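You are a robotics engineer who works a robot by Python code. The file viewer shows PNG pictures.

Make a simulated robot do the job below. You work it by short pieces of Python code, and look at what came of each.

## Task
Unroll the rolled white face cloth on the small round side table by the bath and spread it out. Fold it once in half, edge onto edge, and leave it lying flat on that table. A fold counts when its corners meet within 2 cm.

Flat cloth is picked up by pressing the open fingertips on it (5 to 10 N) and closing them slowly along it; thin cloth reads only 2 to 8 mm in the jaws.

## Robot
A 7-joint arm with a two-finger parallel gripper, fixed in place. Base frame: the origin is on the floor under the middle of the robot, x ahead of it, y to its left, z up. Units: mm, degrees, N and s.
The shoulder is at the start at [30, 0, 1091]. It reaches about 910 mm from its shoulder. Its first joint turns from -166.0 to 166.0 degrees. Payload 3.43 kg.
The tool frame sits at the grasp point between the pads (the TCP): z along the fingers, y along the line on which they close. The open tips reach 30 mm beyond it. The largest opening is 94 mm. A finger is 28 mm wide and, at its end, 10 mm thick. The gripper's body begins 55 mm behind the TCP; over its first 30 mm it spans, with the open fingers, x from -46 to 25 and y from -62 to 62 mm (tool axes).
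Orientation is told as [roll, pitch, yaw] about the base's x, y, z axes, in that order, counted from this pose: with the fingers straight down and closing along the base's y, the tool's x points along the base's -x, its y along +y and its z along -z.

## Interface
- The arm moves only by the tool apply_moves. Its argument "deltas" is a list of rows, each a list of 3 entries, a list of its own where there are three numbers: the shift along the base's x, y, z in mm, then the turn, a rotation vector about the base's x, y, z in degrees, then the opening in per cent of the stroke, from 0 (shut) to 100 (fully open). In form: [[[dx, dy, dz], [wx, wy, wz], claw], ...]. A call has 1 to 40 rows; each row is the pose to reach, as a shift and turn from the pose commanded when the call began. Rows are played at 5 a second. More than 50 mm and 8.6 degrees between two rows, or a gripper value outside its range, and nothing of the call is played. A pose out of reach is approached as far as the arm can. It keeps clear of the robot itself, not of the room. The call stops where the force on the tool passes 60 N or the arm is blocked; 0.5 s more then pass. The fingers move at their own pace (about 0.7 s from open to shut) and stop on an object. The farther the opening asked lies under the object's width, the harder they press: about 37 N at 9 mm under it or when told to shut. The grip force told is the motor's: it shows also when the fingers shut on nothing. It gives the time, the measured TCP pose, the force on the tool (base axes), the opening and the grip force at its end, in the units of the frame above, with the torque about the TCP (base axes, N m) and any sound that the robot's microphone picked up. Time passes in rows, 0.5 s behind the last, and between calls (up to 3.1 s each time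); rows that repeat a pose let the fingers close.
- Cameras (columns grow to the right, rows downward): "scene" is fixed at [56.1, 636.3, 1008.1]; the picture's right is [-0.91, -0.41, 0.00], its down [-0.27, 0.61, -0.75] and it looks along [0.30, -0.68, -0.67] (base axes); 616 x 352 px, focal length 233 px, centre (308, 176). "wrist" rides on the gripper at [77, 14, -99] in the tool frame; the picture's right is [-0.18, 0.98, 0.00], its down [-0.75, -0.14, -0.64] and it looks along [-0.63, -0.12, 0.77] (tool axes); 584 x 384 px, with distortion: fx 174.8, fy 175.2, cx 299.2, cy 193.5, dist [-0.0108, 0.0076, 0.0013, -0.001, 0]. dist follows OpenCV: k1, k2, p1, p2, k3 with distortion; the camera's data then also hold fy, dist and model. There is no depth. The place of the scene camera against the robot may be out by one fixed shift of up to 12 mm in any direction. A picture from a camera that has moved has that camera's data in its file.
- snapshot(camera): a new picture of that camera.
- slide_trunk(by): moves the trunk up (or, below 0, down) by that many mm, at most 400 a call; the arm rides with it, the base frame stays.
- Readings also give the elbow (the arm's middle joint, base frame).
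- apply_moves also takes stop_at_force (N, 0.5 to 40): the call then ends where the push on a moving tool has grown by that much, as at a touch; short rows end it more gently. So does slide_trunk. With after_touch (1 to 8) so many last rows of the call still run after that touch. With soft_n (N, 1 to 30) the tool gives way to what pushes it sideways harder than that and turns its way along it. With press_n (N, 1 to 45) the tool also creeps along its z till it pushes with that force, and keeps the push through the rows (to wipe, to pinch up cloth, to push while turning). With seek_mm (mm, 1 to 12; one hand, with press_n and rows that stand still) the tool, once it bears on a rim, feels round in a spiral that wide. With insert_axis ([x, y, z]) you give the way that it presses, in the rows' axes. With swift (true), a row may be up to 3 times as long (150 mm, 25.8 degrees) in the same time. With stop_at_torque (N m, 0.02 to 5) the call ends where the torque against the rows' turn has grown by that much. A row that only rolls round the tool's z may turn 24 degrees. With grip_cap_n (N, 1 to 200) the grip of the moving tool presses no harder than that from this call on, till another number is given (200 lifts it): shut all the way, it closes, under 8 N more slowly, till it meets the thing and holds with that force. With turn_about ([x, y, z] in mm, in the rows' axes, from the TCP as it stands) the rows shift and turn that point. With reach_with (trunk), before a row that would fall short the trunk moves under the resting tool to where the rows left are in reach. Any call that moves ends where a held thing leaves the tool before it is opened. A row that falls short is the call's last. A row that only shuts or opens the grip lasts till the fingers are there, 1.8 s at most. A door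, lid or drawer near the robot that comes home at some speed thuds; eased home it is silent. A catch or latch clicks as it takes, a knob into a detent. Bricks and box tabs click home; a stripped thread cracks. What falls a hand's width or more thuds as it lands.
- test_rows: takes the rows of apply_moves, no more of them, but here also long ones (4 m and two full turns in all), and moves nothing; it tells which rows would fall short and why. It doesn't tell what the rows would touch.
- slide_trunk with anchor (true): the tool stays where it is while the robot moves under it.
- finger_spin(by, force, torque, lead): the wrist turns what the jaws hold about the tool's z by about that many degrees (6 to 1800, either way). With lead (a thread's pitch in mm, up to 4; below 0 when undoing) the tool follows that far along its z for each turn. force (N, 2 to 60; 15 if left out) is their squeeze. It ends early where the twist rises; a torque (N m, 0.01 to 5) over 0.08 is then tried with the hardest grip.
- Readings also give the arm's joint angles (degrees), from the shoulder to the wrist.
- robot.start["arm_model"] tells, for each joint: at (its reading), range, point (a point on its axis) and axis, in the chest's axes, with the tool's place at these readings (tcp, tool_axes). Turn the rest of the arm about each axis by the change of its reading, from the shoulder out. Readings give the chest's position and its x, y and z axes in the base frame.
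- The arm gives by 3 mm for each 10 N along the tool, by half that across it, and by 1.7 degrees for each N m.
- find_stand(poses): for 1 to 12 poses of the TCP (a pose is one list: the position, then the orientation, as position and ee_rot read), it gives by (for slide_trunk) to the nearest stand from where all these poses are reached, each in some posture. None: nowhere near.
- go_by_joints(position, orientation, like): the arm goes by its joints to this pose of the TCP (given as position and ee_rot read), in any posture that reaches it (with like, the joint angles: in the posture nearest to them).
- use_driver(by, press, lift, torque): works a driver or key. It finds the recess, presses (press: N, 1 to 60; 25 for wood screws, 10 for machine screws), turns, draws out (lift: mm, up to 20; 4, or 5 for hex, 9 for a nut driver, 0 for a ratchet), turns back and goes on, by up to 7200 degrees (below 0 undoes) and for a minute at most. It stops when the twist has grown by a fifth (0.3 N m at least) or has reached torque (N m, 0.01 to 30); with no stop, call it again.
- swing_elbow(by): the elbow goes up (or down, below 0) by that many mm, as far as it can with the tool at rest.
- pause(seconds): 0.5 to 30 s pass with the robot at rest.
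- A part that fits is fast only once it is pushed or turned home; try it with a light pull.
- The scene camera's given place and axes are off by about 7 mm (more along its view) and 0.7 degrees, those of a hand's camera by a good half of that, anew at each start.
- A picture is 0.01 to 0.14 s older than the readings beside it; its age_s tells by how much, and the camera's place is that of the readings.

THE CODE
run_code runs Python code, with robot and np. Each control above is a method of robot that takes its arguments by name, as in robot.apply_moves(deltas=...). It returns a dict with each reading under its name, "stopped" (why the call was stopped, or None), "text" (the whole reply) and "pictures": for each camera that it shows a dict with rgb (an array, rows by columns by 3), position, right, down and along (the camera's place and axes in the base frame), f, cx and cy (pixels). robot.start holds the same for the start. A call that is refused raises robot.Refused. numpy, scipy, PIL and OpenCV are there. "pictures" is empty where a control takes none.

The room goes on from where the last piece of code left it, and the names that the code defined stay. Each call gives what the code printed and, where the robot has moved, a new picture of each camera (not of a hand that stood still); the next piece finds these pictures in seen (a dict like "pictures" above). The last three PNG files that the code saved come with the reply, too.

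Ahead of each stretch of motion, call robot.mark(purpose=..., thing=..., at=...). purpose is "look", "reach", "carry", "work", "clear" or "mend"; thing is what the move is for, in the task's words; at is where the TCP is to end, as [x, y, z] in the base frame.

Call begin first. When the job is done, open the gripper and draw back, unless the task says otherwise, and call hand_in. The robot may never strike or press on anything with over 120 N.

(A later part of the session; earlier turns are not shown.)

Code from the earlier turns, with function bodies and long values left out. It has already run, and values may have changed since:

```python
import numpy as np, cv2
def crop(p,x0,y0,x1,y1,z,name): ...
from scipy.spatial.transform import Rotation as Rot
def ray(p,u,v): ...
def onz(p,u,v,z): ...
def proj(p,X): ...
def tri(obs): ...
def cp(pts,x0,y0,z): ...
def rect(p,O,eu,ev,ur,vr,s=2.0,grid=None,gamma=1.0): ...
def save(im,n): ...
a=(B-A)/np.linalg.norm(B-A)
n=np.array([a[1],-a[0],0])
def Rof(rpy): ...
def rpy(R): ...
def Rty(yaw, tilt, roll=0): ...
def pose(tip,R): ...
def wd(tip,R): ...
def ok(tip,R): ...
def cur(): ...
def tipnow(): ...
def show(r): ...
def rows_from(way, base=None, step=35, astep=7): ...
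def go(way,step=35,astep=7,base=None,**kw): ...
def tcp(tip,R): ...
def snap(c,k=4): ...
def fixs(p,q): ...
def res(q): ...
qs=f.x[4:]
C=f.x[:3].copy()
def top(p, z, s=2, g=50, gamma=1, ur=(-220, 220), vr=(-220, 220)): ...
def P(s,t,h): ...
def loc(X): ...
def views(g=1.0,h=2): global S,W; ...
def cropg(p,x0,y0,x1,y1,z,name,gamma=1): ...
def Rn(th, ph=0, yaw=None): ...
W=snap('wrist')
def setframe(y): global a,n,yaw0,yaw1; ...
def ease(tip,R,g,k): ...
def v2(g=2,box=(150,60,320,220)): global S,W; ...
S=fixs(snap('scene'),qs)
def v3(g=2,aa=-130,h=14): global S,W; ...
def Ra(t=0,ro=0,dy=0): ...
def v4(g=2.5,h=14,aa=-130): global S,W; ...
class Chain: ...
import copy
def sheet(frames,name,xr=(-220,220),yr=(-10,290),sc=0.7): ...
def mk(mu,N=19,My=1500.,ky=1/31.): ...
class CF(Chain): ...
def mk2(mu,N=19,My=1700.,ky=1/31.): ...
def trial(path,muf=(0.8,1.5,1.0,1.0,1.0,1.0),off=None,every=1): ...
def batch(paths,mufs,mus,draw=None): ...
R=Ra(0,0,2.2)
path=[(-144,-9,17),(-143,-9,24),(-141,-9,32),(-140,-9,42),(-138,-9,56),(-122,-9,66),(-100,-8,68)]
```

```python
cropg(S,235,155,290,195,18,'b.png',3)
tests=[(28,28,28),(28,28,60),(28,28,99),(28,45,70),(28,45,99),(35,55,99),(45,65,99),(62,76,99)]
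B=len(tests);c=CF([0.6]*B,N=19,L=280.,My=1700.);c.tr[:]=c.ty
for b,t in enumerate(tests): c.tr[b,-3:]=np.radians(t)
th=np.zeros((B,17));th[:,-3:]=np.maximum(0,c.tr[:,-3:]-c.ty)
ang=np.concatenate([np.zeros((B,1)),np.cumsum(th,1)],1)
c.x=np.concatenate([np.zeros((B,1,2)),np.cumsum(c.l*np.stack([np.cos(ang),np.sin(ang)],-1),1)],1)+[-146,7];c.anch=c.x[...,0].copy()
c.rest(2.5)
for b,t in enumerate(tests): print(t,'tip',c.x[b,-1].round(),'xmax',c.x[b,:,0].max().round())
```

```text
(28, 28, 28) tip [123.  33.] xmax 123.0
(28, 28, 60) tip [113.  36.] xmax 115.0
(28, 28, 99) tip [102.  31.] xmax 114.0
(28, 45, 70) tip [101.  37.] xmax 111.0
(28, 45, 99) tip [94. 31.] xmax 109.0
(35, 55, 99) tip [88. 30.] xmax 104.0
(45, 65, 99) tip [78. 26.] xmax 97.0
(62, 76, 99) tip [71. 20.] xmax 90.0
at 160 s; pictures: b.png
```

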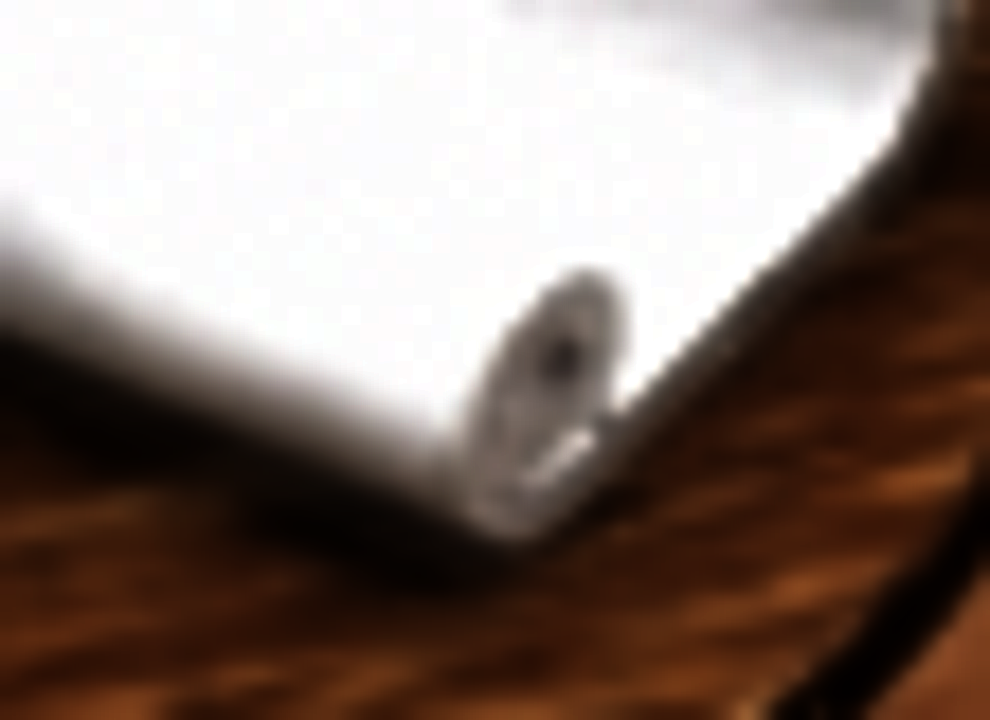

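```python
class CT(Chain):
    X=195.
    def step(s,dt,pin=None):
        x=s.x;U=np.array([0,1/3,2/3]);e=np.concatenate([x[:,1:]-x[:,:-1],np.zeros((s.B,1,2))],1)
        p=x[:,:,None]+U[None,None,:,None]*e[:,:,None]
        q=np.stack([np.clip(p[...,0],-s.X+3,s.X-3),np.clip(p[...,1],-22,-3)],-1);dd=p-q;dn=np.sqrt((dd*dd).sum(-1))+1e-9
        fn=5*np.maximum(0,10-dn);fn[:,-1,1:]=0;nr=dd/dn[...,None];tg=np.stack([-nr[...,1],nr[...,0]],-1)
        if s.pp is None: s.pp=p.copy();s.ft=np.zeros_like(fn)
        dp=p-s.pp;fn=np.maximum(0,fn-0.006*(dp*nr).sum(-1)/dt*(fn>0))
        lim=s.mt[:,None,None]*fn;s.ft=np.clip(s.ft-5*(dp*tg).sum(-1),-lim,lim);s.pp=p.copy()
        f=fn[...,None]*nr+s.ft[...,None]*tg
        F=(f*(1-U)[None,None,:,None]).sum(2);F[:,1:]+=(f*U[None,None,:,None]).sum(2)[:,:-1]
        s.v+=dt*F*9810/np.maximum(s.w,.7)[:,None]
        s.x=s.x+[0,1000]
        Chain.step(s,dt,{i:p_+[0,1000] for i,p_ in pin.items()} if pin else None)
        s.x=s.x-[0,1000]
def mk3(mt,ry,N=16,L=295.,Bw=42000.):
    B=len(mt);c=CT([0]*B,N=N,L=L);l=c.l;c.mt=np.array(mt,float);c.pp=None;sv=np.arange(1,N-1)*l
    c.k=Bw/l/l;c.ty=(l/np.array(ry,float))[:,None]
    r=np.interp(sv,[0,100,170,240,295],[29,27,23,15,10]);c.tr=np.tile(l/r,(B,1))
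    c.tr[:,sv<250]=np.minimum(c.tr[:,sv<250],c.ty)
    th=np.where(sv>225,l/r,0);ang=np.concatenate([[0],np.cumsum(th)])-np.pi/2
    x=np.concatenate([[[0,0]],np.cumsum(l*np.stack([np.cos(ang),np.sin(ang)],1),0)])+[-245,200]
    c.x[:]=x;c.grab(0);c.move(-245,180,-90,0.6);return c
def sheet(frames,name,xr=(-260,220),yr=(-110,230),sc=0.45):
    w=int((xr[1]-xr[0])*sc);h=int((yr[1]-yr[0])*sc);rowsI=[]
    T=lambda p:(int((p[0]-xr[0])*sc),int((yr[1]-p[1])*sc))
    for X in frames:
        cols=[]
        for b in range(X.shape[0]):
            im=np.full((h,w,3),255,np.uint8);cv2.rectangle(im,T((-195,0)),T((195,-25)),(200,150,90),-1);cv2.rectangle(im,(0,0),(w-1,h-1),(220,220,220),1)
            pts=np.array([T(p) for p in X[b]],np.int32)
            cv2.polylines(im,[pts],False,(170,170,230),max(1,int(13*sc)));cv2.polylines(im,[pts],False,(0,0,0),1);cols.append(im)
        rowsI.append(np.hstack(cols))
    save(np.vstack(rowsI),name)
H=mk3([0.3,0.5,0.9,0.3,0.5,0.9],[23,23,23,14,14,14])
def run(c,path,T=0.6):
    fr=[]
    for x_,y_,an in path: c.move(x_,y_,an,T);fr.append(c.x.copy())
    return fr
c=copy.deepcopy(H);fr=[c.x.copy()]+run(c,[(-190,130,-110),(-120,80,-135),(-40,70,-145),(0,70,-145),(30,70,-145),(60,70,-145),(100,70,-145)])
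sheet(fr,'a.png');print(np.degrees(c.tr).round())
```

```text
[[35. 40. 41. 40. 33. 37. 36. 36. 27. 29. 49. 31. 35. 93.]
 [35. 40. 41. 40. 39. 37. 36. 36. 27. 29. 48. 34. 34. 89.]
 [35. 40. 41. 40. 39. 37. 36. 36. 27. 29. 47. 39. 34. 69.]
 [39. 40. 41. 41. 42. 43. 45. 47. 51. 56. 64. 70. 83. 96.]
 [39. 40. 41. 41. 42. 43. 45. 47. 51. 56. 64. 70. 81. 96.]
 [39. 40. 41. 41. 42. 43. 45. 47. 51. 56. 64. 71. 79. 96.]]
at 160 s; pictures: a.png
```

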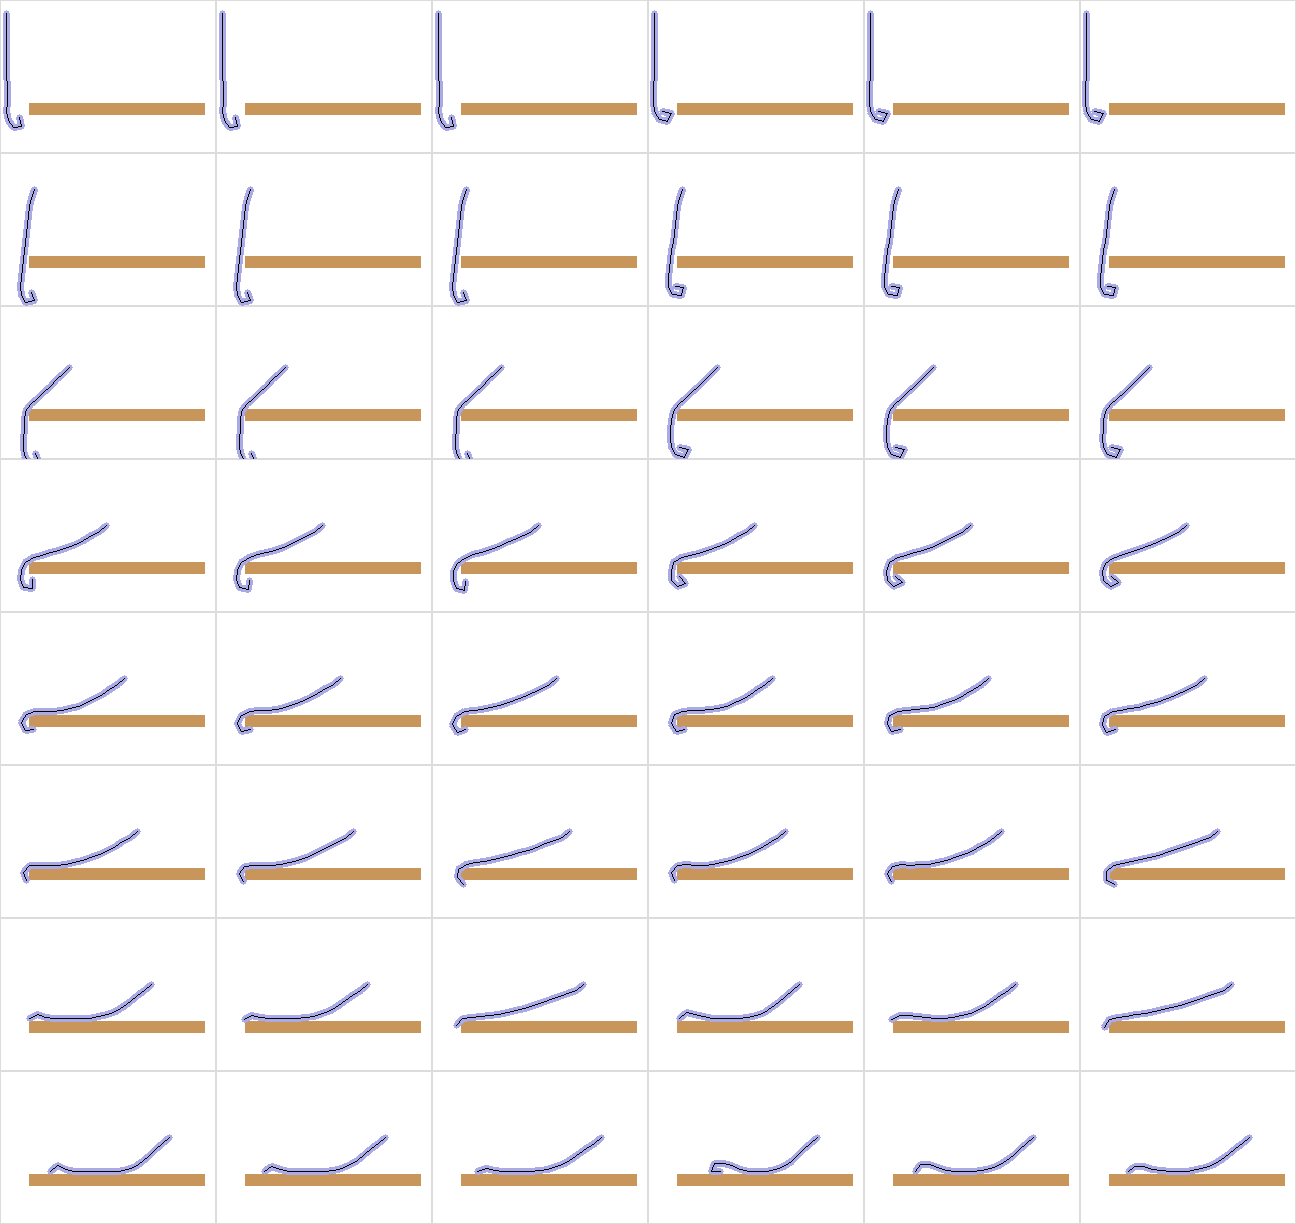

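```python
A0=copy.deepcopy(c)
c=copy.deepcopy(A0)
fr=run(c,[(40,140,-125),(-30,195,-105),(-80,215,-90),(-130,215,-75),(-170,200,-65),(-110,190,-90),(-40,130,-100),(40,70,-130),(120,25,-150)],0.7)
c.rest(0.6);fr.append(c.x.copy())
sheet(fr,'a.png',yr=(-30,250));print(np.degrees(c.tr).round());A1=copy.deepcopy(c)
```

```text
[[ 35.  40.  40.  -9. -24.  -3. -14.  18. -14. -28.  -2.  20.  35.  93.]
 [ 22.  40.  16.  -2.  28.  28.  33.  36.  27. -66. -50. -28.  34.  89.]
 [ 24.  38.  31. -12.  18.  22.  35.  36.  27.  22. -91. -17.  34.  69.]
 [ 39.  40.  41.  41.  42.  43.  45.  47.  51.  56.  64.  70.  83.  96.]
 [ 39.  40.  41.  41.  42.  43.  45.  47.  51.  56.  59.  70.  81.  96.]
 [ 39.  40.  41.  41.  42.  43.  45.  47.  51.  56.  64.  71.  79.  96.]]
at 160 s; pictures: a.png
```

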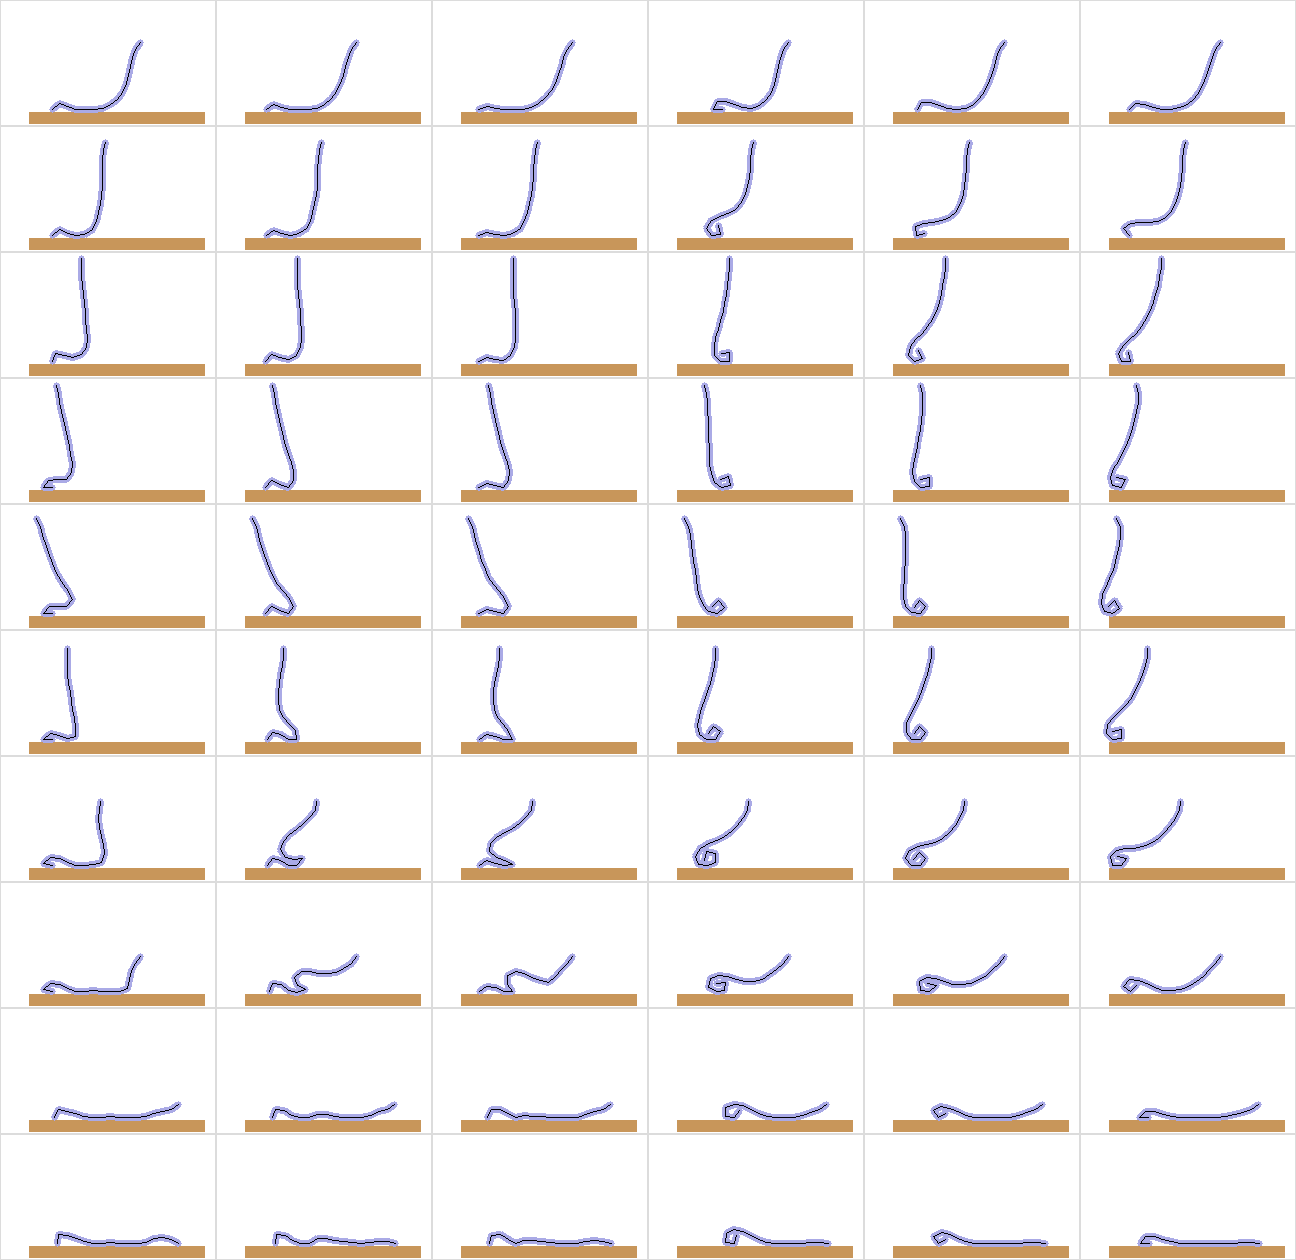

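```python
def folded(kind,ry,mt,Bw=42000.,N=16,L=295.,over=0):
    B=len(ry);c=CT([0]*B,N=N,L=L);l=c.l;c.mt=np.array(mt,float);c.pp=None;sv=np.arange(1,N-1)*l
    c.k=Bw/l/l;c.ty=(l/np.array(ry,float))[:,None]
    r=np.interp(sv,[0,100,170,240,295],[29,27,23,15,10]);c.tr=np.minimum(np.tile(l/r,(B,1)),np.where(sv>270,c.ty*1.3,c.ty))
    # start flat; B1: concave up, carry inner end (index N-1). B3: concave down, carry outer end
    x=np.stack([np.arange(N)*l-L/2,np.full(N,7.)],1);c.x[:]=x
    if kind=='B3':
        c.tr=-c.tr;c.grab(0);c.move(-L/2+l,7,0,0.4)
        fr=run(c,[(-110,50,-40),(-60,110,-80),(10,125,-110),(70,90,-140),(L/2-l-8+over,38,-165)],0.6)
    else:
        c.grab(1);c.g[:,2]=np.pi;c.move(L/2-l,7,180,0.4)
        fr=run(c,[(110,50,220),(60,110,260),(-10,125,290),(-70,90,320),(-(L/2-l)+over,36,345)],0.6)
    c.rest(1.0);return c,fr
out=[]
for kind,ov in (('B1',-8),('B1',8),('B3',0)):
    c,fr=folded(kind,[23,23,18,14],[0.5,0.9,0.6,0.6],over=ov);out+= [fr[-1],c.x.copy()]
    print(kind,ov,'d',(c.x[:,0]-c.x[:,-1]).round().tolist(),'top',(c.x[...,1].max(1)+7).round())
sheet(out,'a.png',xr=(-190,190),yr=(-10,110),sc=0.85)
```

```text
B1 -8 d [[14.0, -8.0], [15.0, -8.0], [19.0, 6.0], [9.0, 21.0]] top [46. 45. 47. 48.]
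B1 8 d [[-21.0, -0.0], [-20.0, -1.0], [-29.0, 5.0], [-37.0, 13.0]] top [45. 45. 52. 59.]
B3 0 d [[-28.0, 29.0], [-17.0, 28.0], [-29.0, 42.0], [-34.0, 59.0]] top [42. 41. 55. 72.]
at 160 s; pictures: a.png
```

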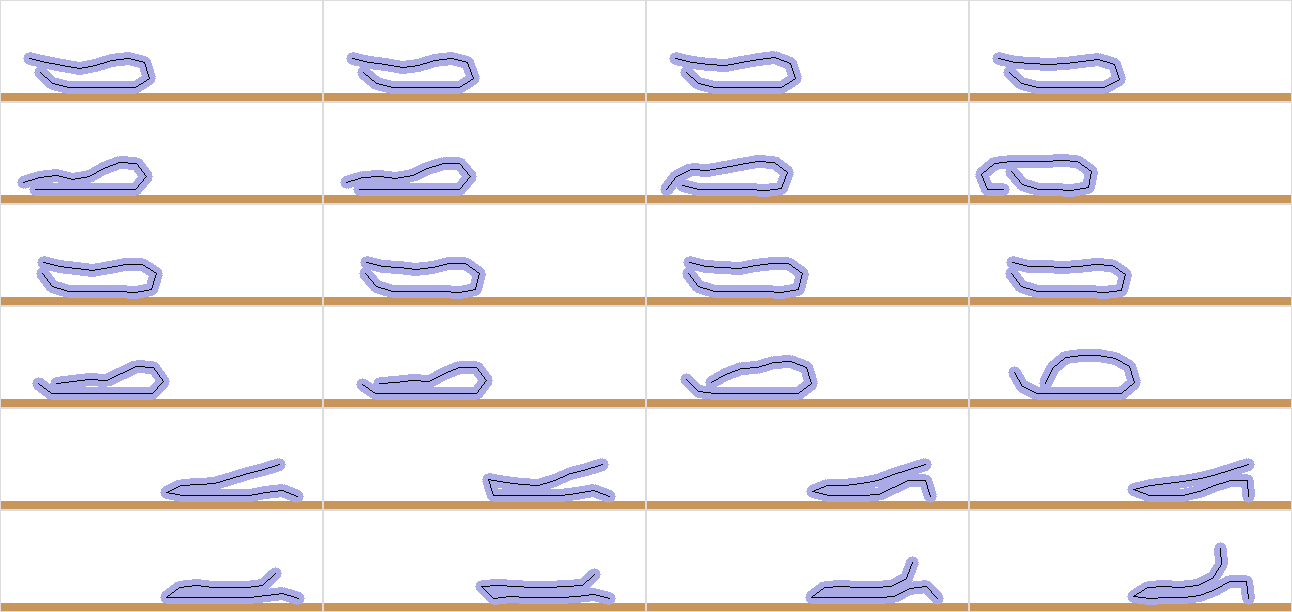

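```python
R=Rn(40)
Rm=Rot.from_rotvec(0.45*Rot.from_matrix(R@cur()[1].T).as_rotvec()).as_matrix()@cur()[1]
way=[(P(0,-45,105),Rm,70),(P(125,-95,68),R,45)]
rows=rows_from(way,step=30,astep=8);print(len(rows),robot.test_rows(deltas=rows)['text'])
for nm,tip,R_ in [('tw-',P(55,-90,85),Rn(88)),('tw+',P(55,85,85),Rot.from_euler('z',-15,degrees=True).as_matrix()@Rn(85)),('g+',P(105,93,15),Rn(38)),('hang',P(245,0,230),Rn(0)),('far',P(-135,0,15),Rn(0))]:
    print(nm,round(wd(tip,R_)),ok(tip,R_))
```

```text
13 every row is in reach
tw- 590 by: 0.0
tw+ 659 by: 0.0
g+ 655 by: 0.0
hang 472 by: 0.0
far 649 by: 0.0
at 160 s; pictures: scene, wrist
```

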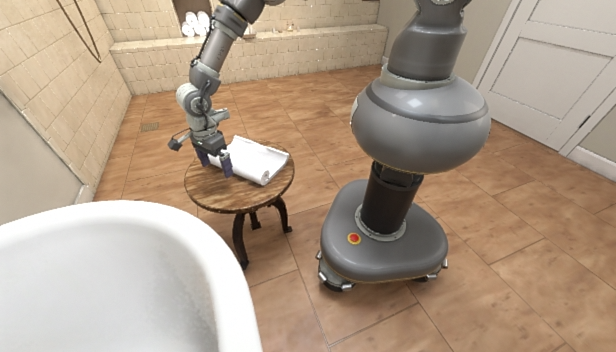

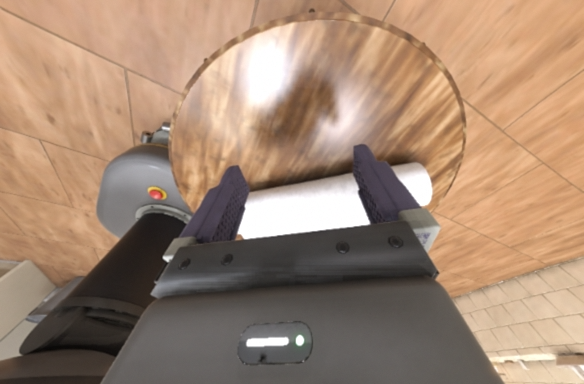

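```python
robot.mark(purpose='reach',thing='corner of the face cloth',at=tcp(P(138,-95,62),R))
go([(P(0,-45,105),Rm,70),(P(138,-95,62),R,45)],step=30,astep=8)
W=snap('wrist');S=fixs(snap('scene'),qs);print(loc(W['position']))
cropg(W,150,0,450,260,4,'a.png',2.5)
save(rect(W,P(0,-128,0),n,[0,0,1],(20,190),(-20,90),6,10,2.5),'b.png')
save(rect(W,P(0,0,14),n,a,(-60,200),(-170,160),3,10,2.5),'c.png')
```

```text
{'stopped': None, 'clock': 162.9, 'position': [403.7, -13.1, 532.9], 'ee_rot': [39.9, 0.0, -9.8], 'force': [-0.9, -0.3, 0.0], 'moment': [-0.01, 0.0, 0.04], 'grip_width': 42.1, 'gripper_force': 0.1, 'joint angles': [52.7, 87.1, 31.5, 105.6, 2.8, 12.8, -36.7], 'trunk travel left (down, up)': [0.0, 590.0]} tip [407.    5.9 509.9]
[ 210.3 -171.5  170.8]
at 163 s; pictures: scene, wrist, a.png, b.png, c.png
```

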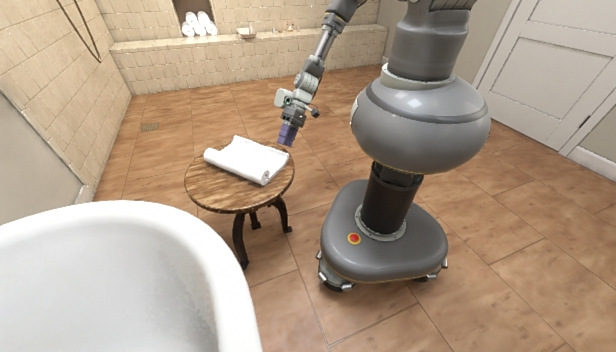

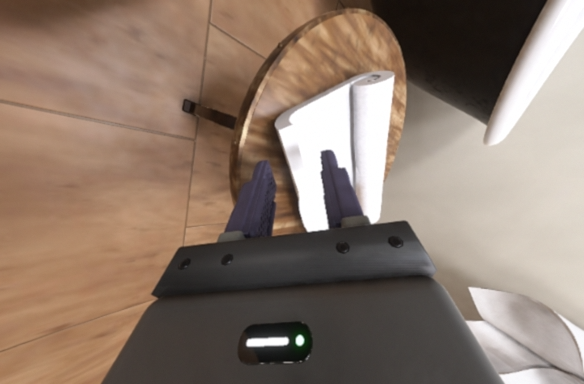

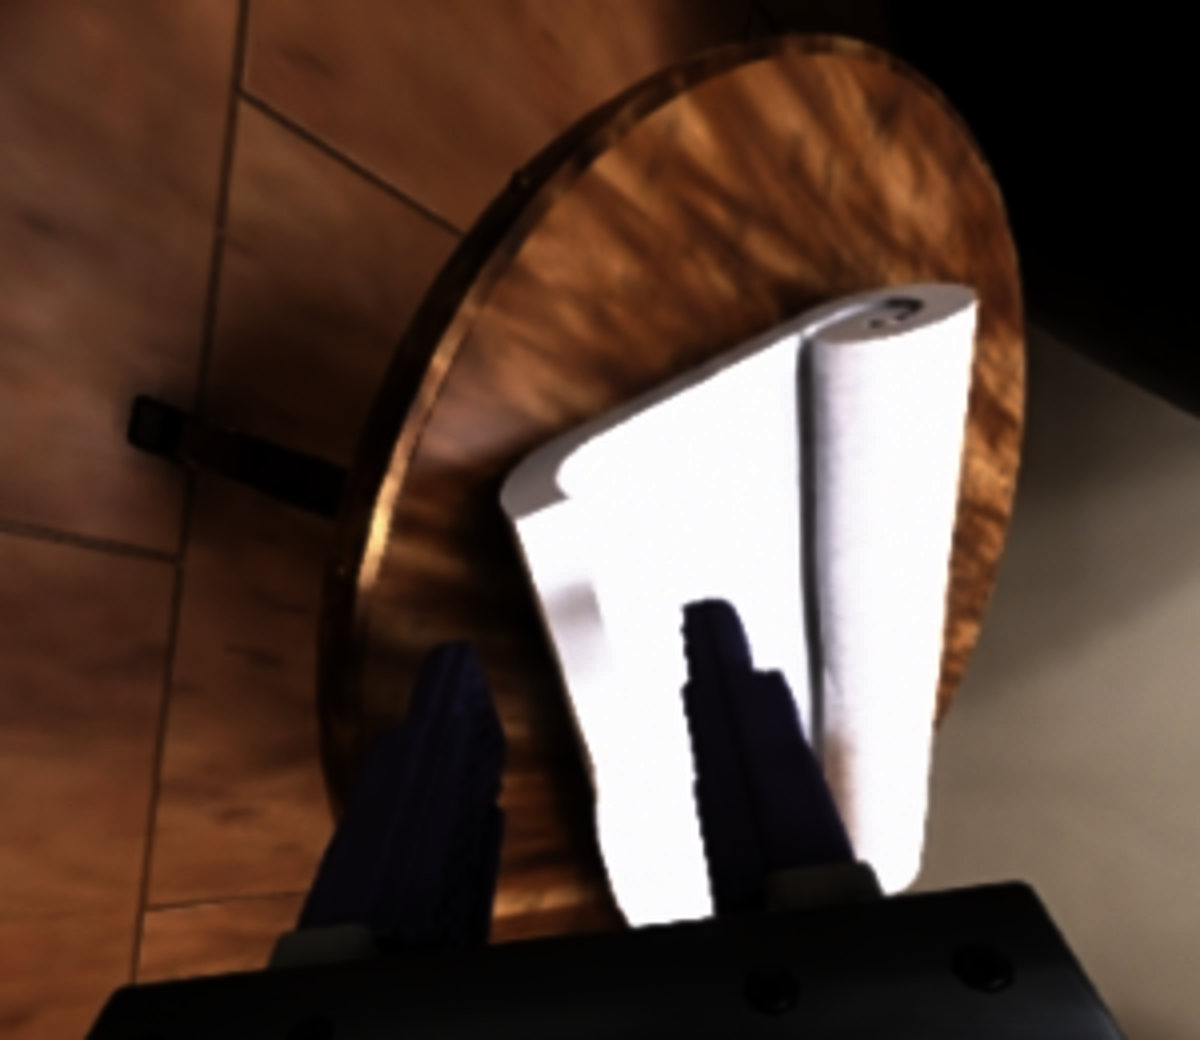

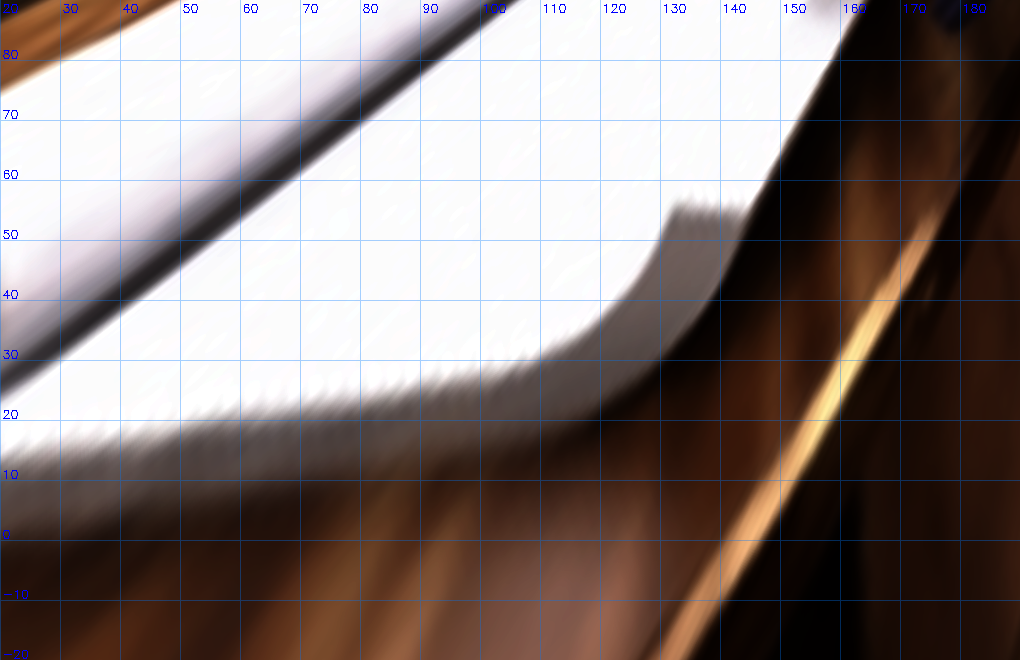

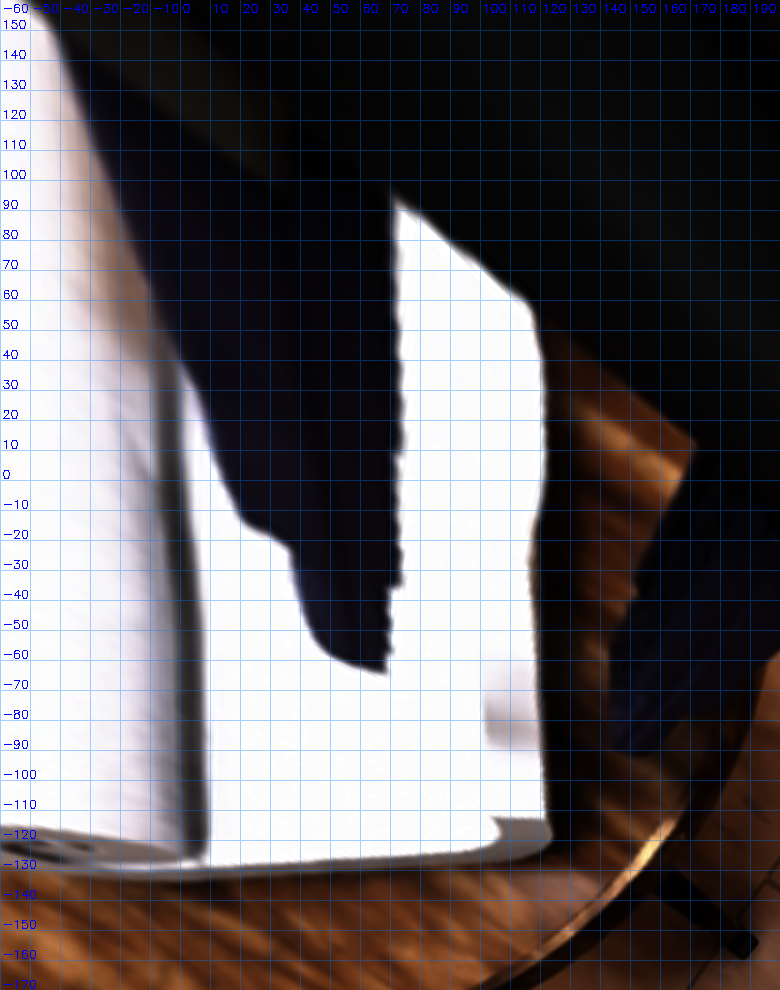

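```python
R=Rn(45)
robot.mark(purpose='reach',thing='corner of the face cloth',at=tcp(P(106,-93,15),R))
go([(P(120,-93,43),R,45),(P(101,-93,24.5),R,45,3),(P(106,-93,15.5),R,12,4),(P(106,-93,15),R,0,1)],step=15,grip_cap_n=20)
robot.mark(purpose='work',thing='corner of the face cloth',at=tcp(P(52,-91,84),Rn(88)))
go([(P(100,-93,45),Rn(55),0),(P(75,-92,76),Rn(75),0),(P(52,-91,84),Rn(88),0)],step=15,astep=6)
def v5(g=2.5):
    global W,S
    W=snap('wrist');S=fixs(snap('scene'),qs);print('cam',loc(W['position']))
    cropg(W,100,0,460,260,3,'a.png',g);cropg(S,180,105,320,215,7,'b.png',2.5)
v5()
```

```text
{'stopped': None, 'clock': 166.2, 'position': [410.2, 19.0, 483.7], 'ee_rot': [45.3, 0.0, -10.3], 'force': [0.1, 0.3, -0.3], 'moment': [0.02, -0.02, 0.01], 'grip_width': 14.0, 'gripper_force': 18.5, 'joint angles': [53.0, 98.3, 33.8, 96.9, 1.5, 15.1, -39.8], 'trunk travel left (down, up)': [0.0, 590.0]} tip [414.   40.  462.6]
{'stopped': None, 'clock': 169.0, 'position': [421.1, 61.5, 534.0], 'ee_rot': [87.5, 0.0, -9.6], 'force': [-0.5, -0.6, 0.2], 'moment': [-0.11, 0.03, 0.02], 'grip_width': 10.8, 'gripper_force': 18.2, 'joint angles': [60.1, 116.2, 41.7, 79.0, 15.6, 55.6, -60.5], 'trunk travel left (down, up)': [0.0, 590.0]} tip [426.1  91.1 532.7]
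cam [ 180.1 -167.5  105. ]
at 169 s; pictures: scene, wrist, a.png, b.png
```

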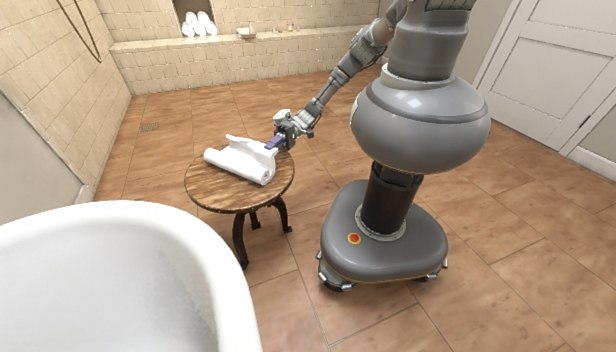

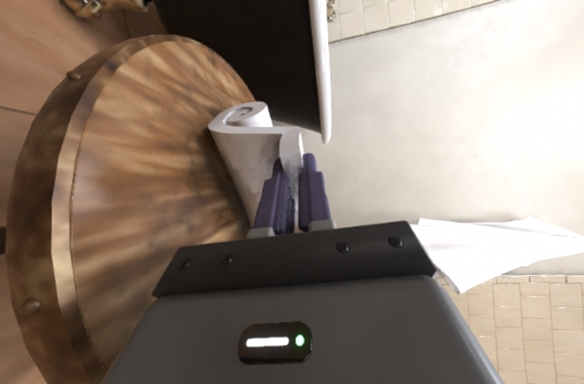

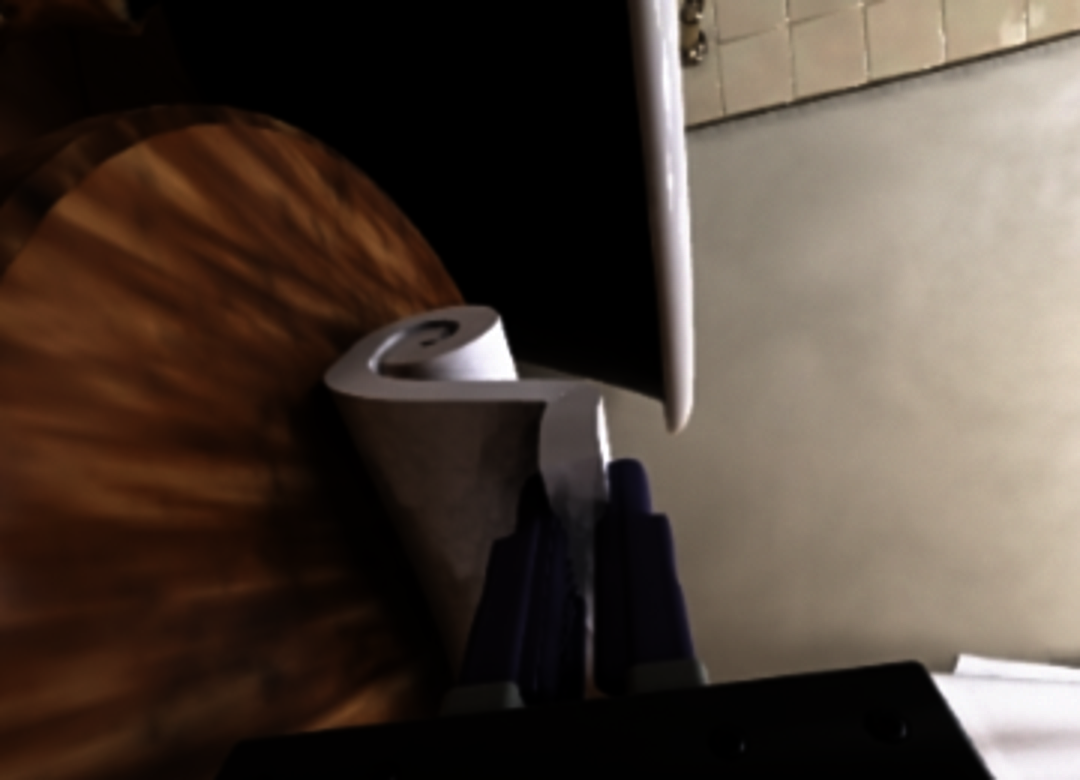

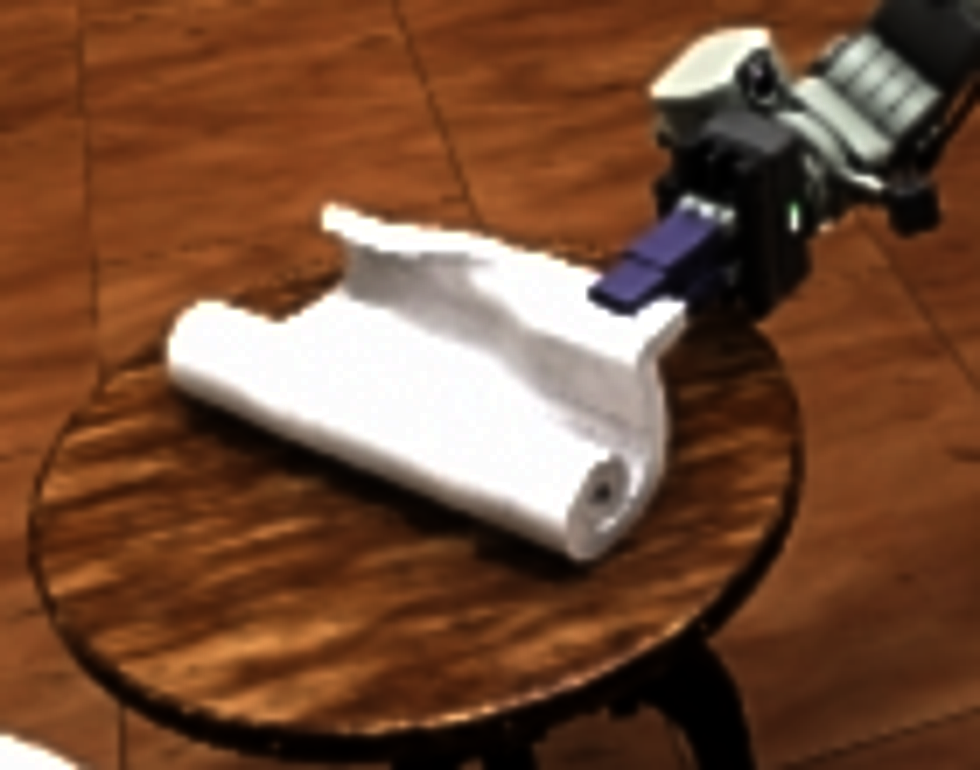

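```python
robot.mark(purpose='work',thing='corner of the face cloth',at=tcp(P(101,-93,38),Rn(70)))
go([(P(80,-92,68),Rn(80),0),(P(101,-93,38),Rn(70),0),(P(99,-93,44),Rn(68),30,3)],step=15,astep=6)
robot.mark(purpose='reach',thing='other corner of the face cloth',at=tcp(P(135,20,75),Rn(42)))
go([(P(146,-93,58),Rn(62),35),(P(148,-50,75),Rn(50),45),(P(135,20,75),Rn(42),45)],step=25,astep=7)
v5()
save(rect(S,P(0,-124,0),n,[0,0,1],(-60,180),(-30,120),5,25,2),'c.png')
```

```text
{'stopped': None, 'clock': 171.4, 'position': [408.8, 20.1, 505.6], 'ee_rot': [68.1, -0.3, -10.3], 'force': [0.3, 0.1, -0.6], 'moment': [0.0, 0.02, 0.0], 'grip_width': 28.8, 'gripper_force': 0.0, 'joint angles': [58.6, 105.4, 34.0, 87.0, 19.0, 40.1, -62.2], 'trunk travel left (down, up)': [0.0, 590.0]} tip [413.8  47.5 494.4]
{'stopped': None, 'clock': 173.6, 'position': [518.3, -28.1, 544.5], 'ee_rot': [42.2, 0.3, -9.8], 'force': [0.2, 0.3, 0.2], 'moment': [-0.02, 0.0, 0.02], 'grip_width': 42.7, 'gripper_force': 0.0, 'joint angles': [39.5, 85.9, 27.5, 83.1, 20.7, 31.9, -42.4], 'trunk travel left (down, up)': [0.0, 590.0]} tip [521.6  -8.2 522.3]
cam [209.9 -55.8 179.9]
at 174 s; pictures: scene, wrist, a.png, b.png, c.png
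```

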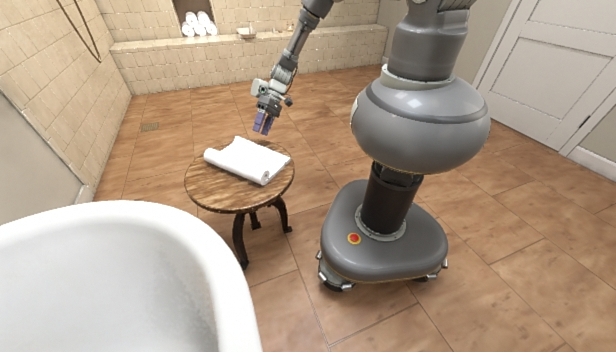

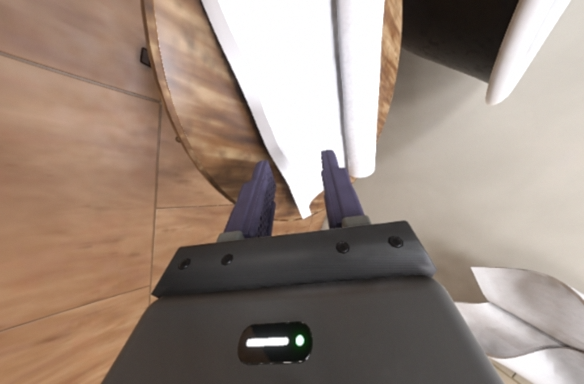

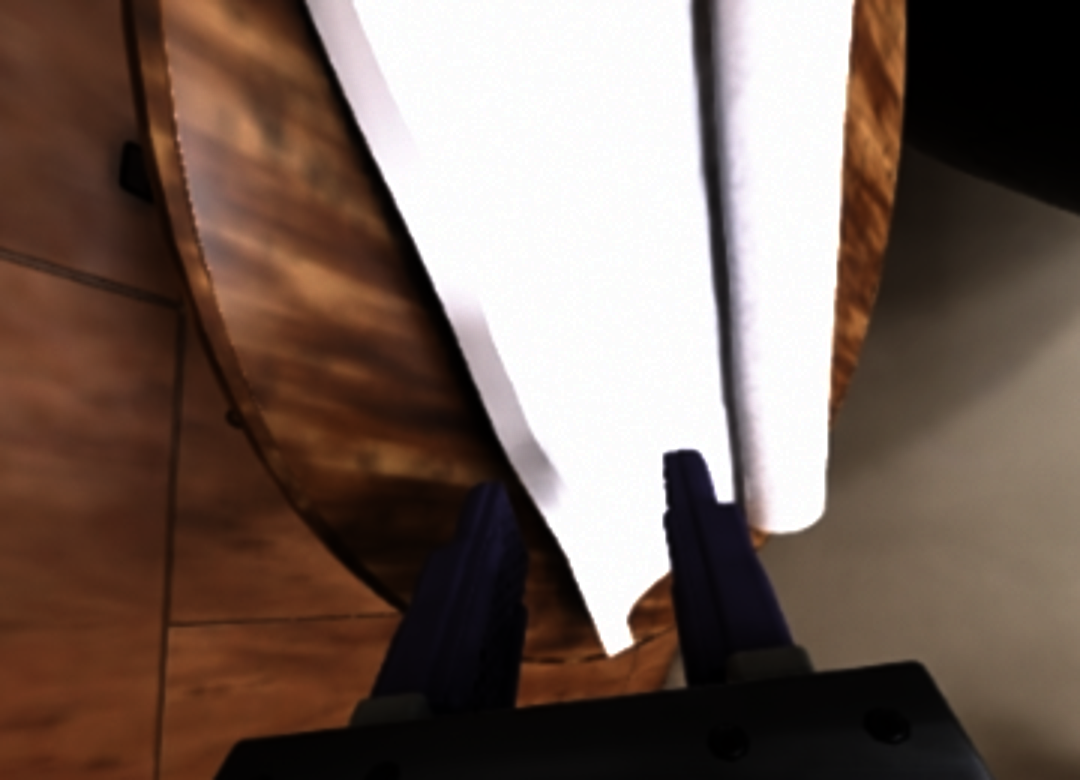

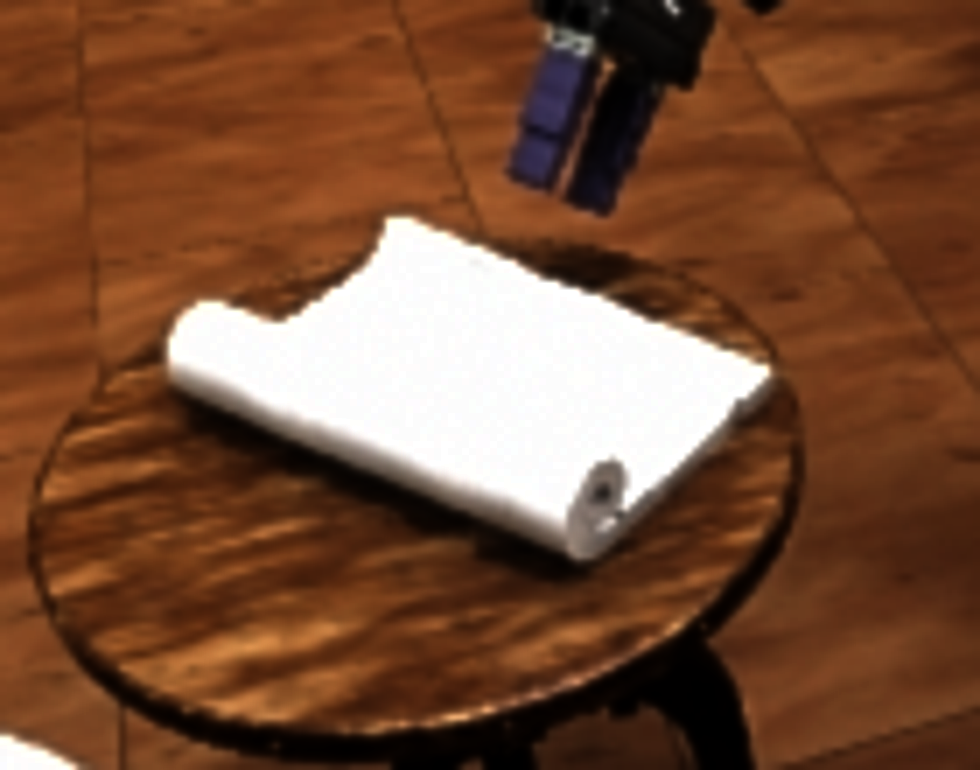

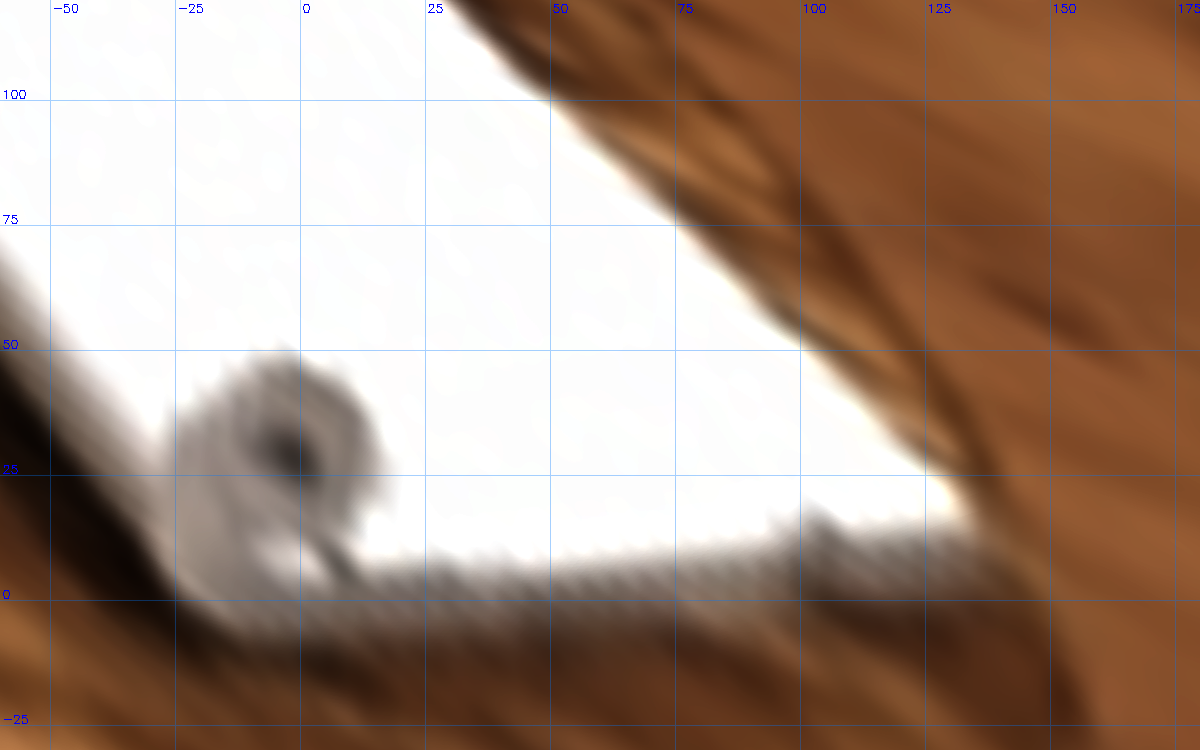

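```python
for uw,us in (((306.7,216.2),(236.2,136.2)),):
    X,e=tri([(W,*uw),(S,*us)]);print(loc(X),np.round(e,1))
for uv in [(612,657),(634,645),(630,612),(665,578)]:
    o,d=ray(W,100+uv[0]/3-.5,uv[1]/3-.5);t=(130-(o-C)@a)/(d@a);print(uv,loc(o+d*t))
save(rect(W,P(0,0,25),n,a,(-60,200),(-120,160),3.5,10,3),'c.png')
```

```text
[108.2 131.7  30.8] [1.4 1.4]
(612, 657) [115.6 130.   33.4]
(634, 645) [103.4 130.   36.3]
(630, 612) [ 88.1 130.   18.1]
(665, 578) [ 57.1 130.   14.6]
at 174 s; pictures: c.png
```

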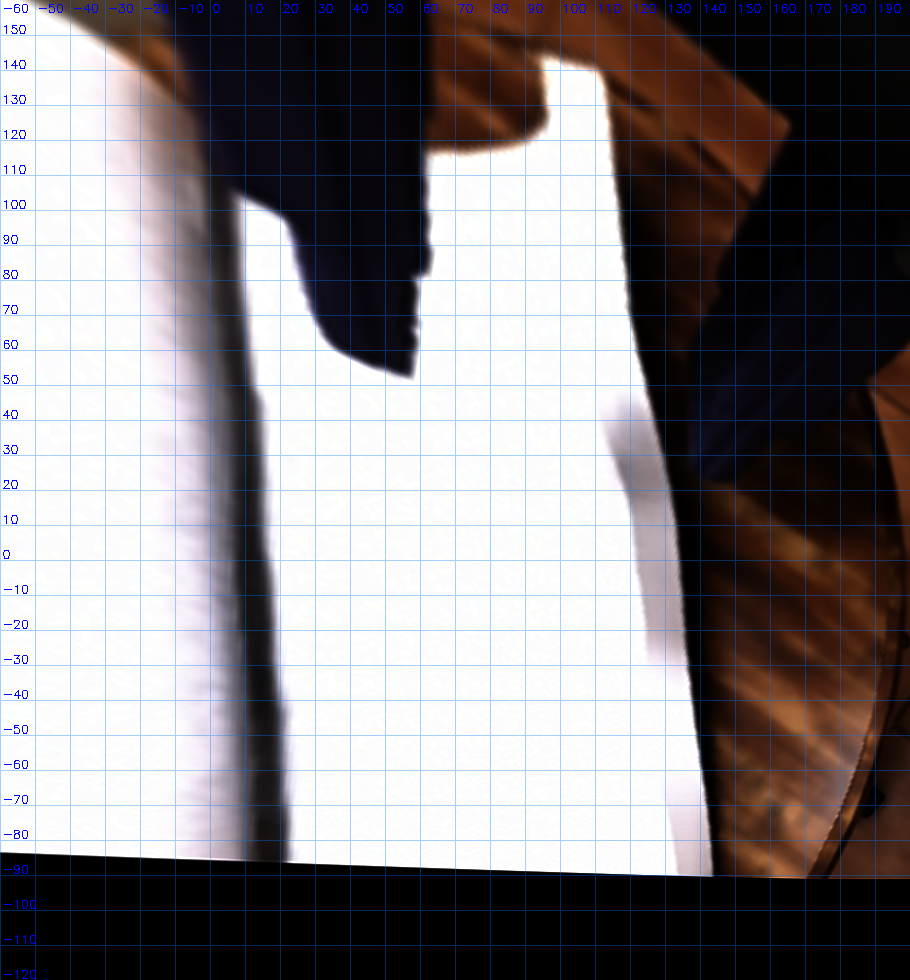

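```python
def Rz(d): return Rot.from_euler('z',d,degrees=True).as_matrix()
R=Rn(38)
w1=[(P(116,97,60),R,45),(P(101,97,40),R,45,2),(P(86.5,97,22),R,45,3),(P(93,97,15),R,12,4),(P(93,97,14.5),R,0,1)]
w2=[(P(86,96,45),Rz(-3)@Rn(52),0),(P(62,93,76),Rz(-10)@Rn(72),0),(P(40,90,84),Rz(-16)@Rn(88),0)]
w3=[(P(66,93,68),Rz(-15)@Rn(78),0),(P(88,96,38),Rz(-16)@Rn(66),0),(P(86,96,44),Rz(-16)@Rn(64),30,3)]
w4=[(P(132,82,62),Rz(-14)@Rn(58),35)]
for w in w1+w2+w3+w4: print(round(wd(w[0],w[1])),end=' ')
print(robot.test_rows(deltas=rows_from([w[:3] for w in w1+w2+w3+w4],step=50,astep=8.5))['text'])
```

```text
637 646 654 658 658 657 655 667 659 652 644 623 every row is in reach
at 174 s; pictures: scene, wrist
```

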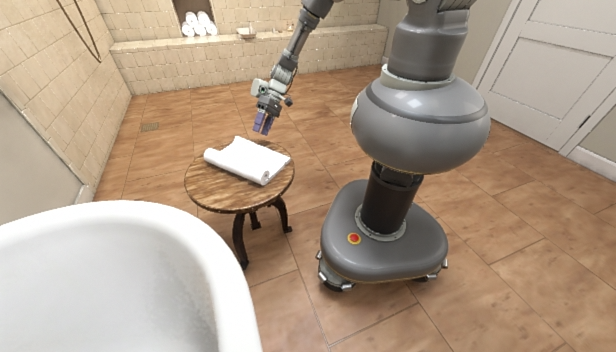

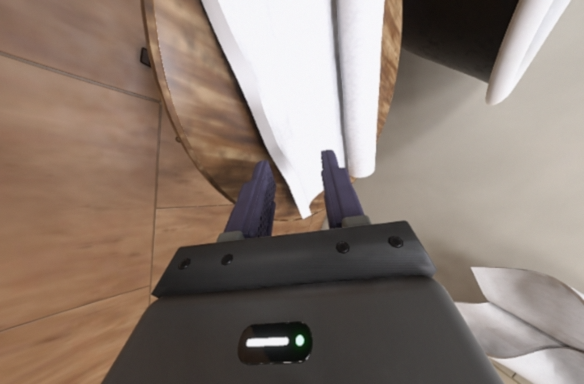

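```python
robot.mark(purpose='reach',thing='other corner of the face cloth',at=tcp(*w1[-1][:2]))
go(w1,step=22,grip_cap_n=20)
robot.mark(purpose='work',thing='other corner of the face cloth',at=tcp(*w2[-1][:2]))
go(w2,step=15,astep=6,stop_at_force=15) if False else go(w2,step=15,astep=6)
v5()
```

```text
{'stopped': None, 'clock': 177.7, 'position': [601.0, 0.5, 488.4], 'ee_rot': [38.1, 0.0, -9.9], 'force': [-0.5, 0.0, 0.7], 'moment': [-0.02, -0.03, 0.0], 'grip_width': 12.5, 'gripper_force': 17.7, 'joint angles': [24.7, 97.6, 23.7, 54.3, 20.2, 40.6, -32.6], 'trunk travel left (down, up)': [0.0, 590.0]} tip [604.2  18.7 464.8]
{'stopped': None, 'clock': 180.5, 'position': [591.4, 44.2, 535.2], 'ee_rot': [87.7, 0.2, -26.3], 'force': [-0.2, 0.0, -0.1], 'moment': [-0.12, 0.09, 0.01], 'grip_width': 10.5, 'gripper_force': 17.6, 'joint angles': [41.0, 117.8, 47.4, 51.2, 39.0, 59.6, -58.9], 'trunk travel left (down, up)': [0.0, 590.0]} tip [604.7  71.1 534. ]
cam [142.5 -21.3 104.4]
at 181 s; pictures: scene, wrist, a.png, b.png
```

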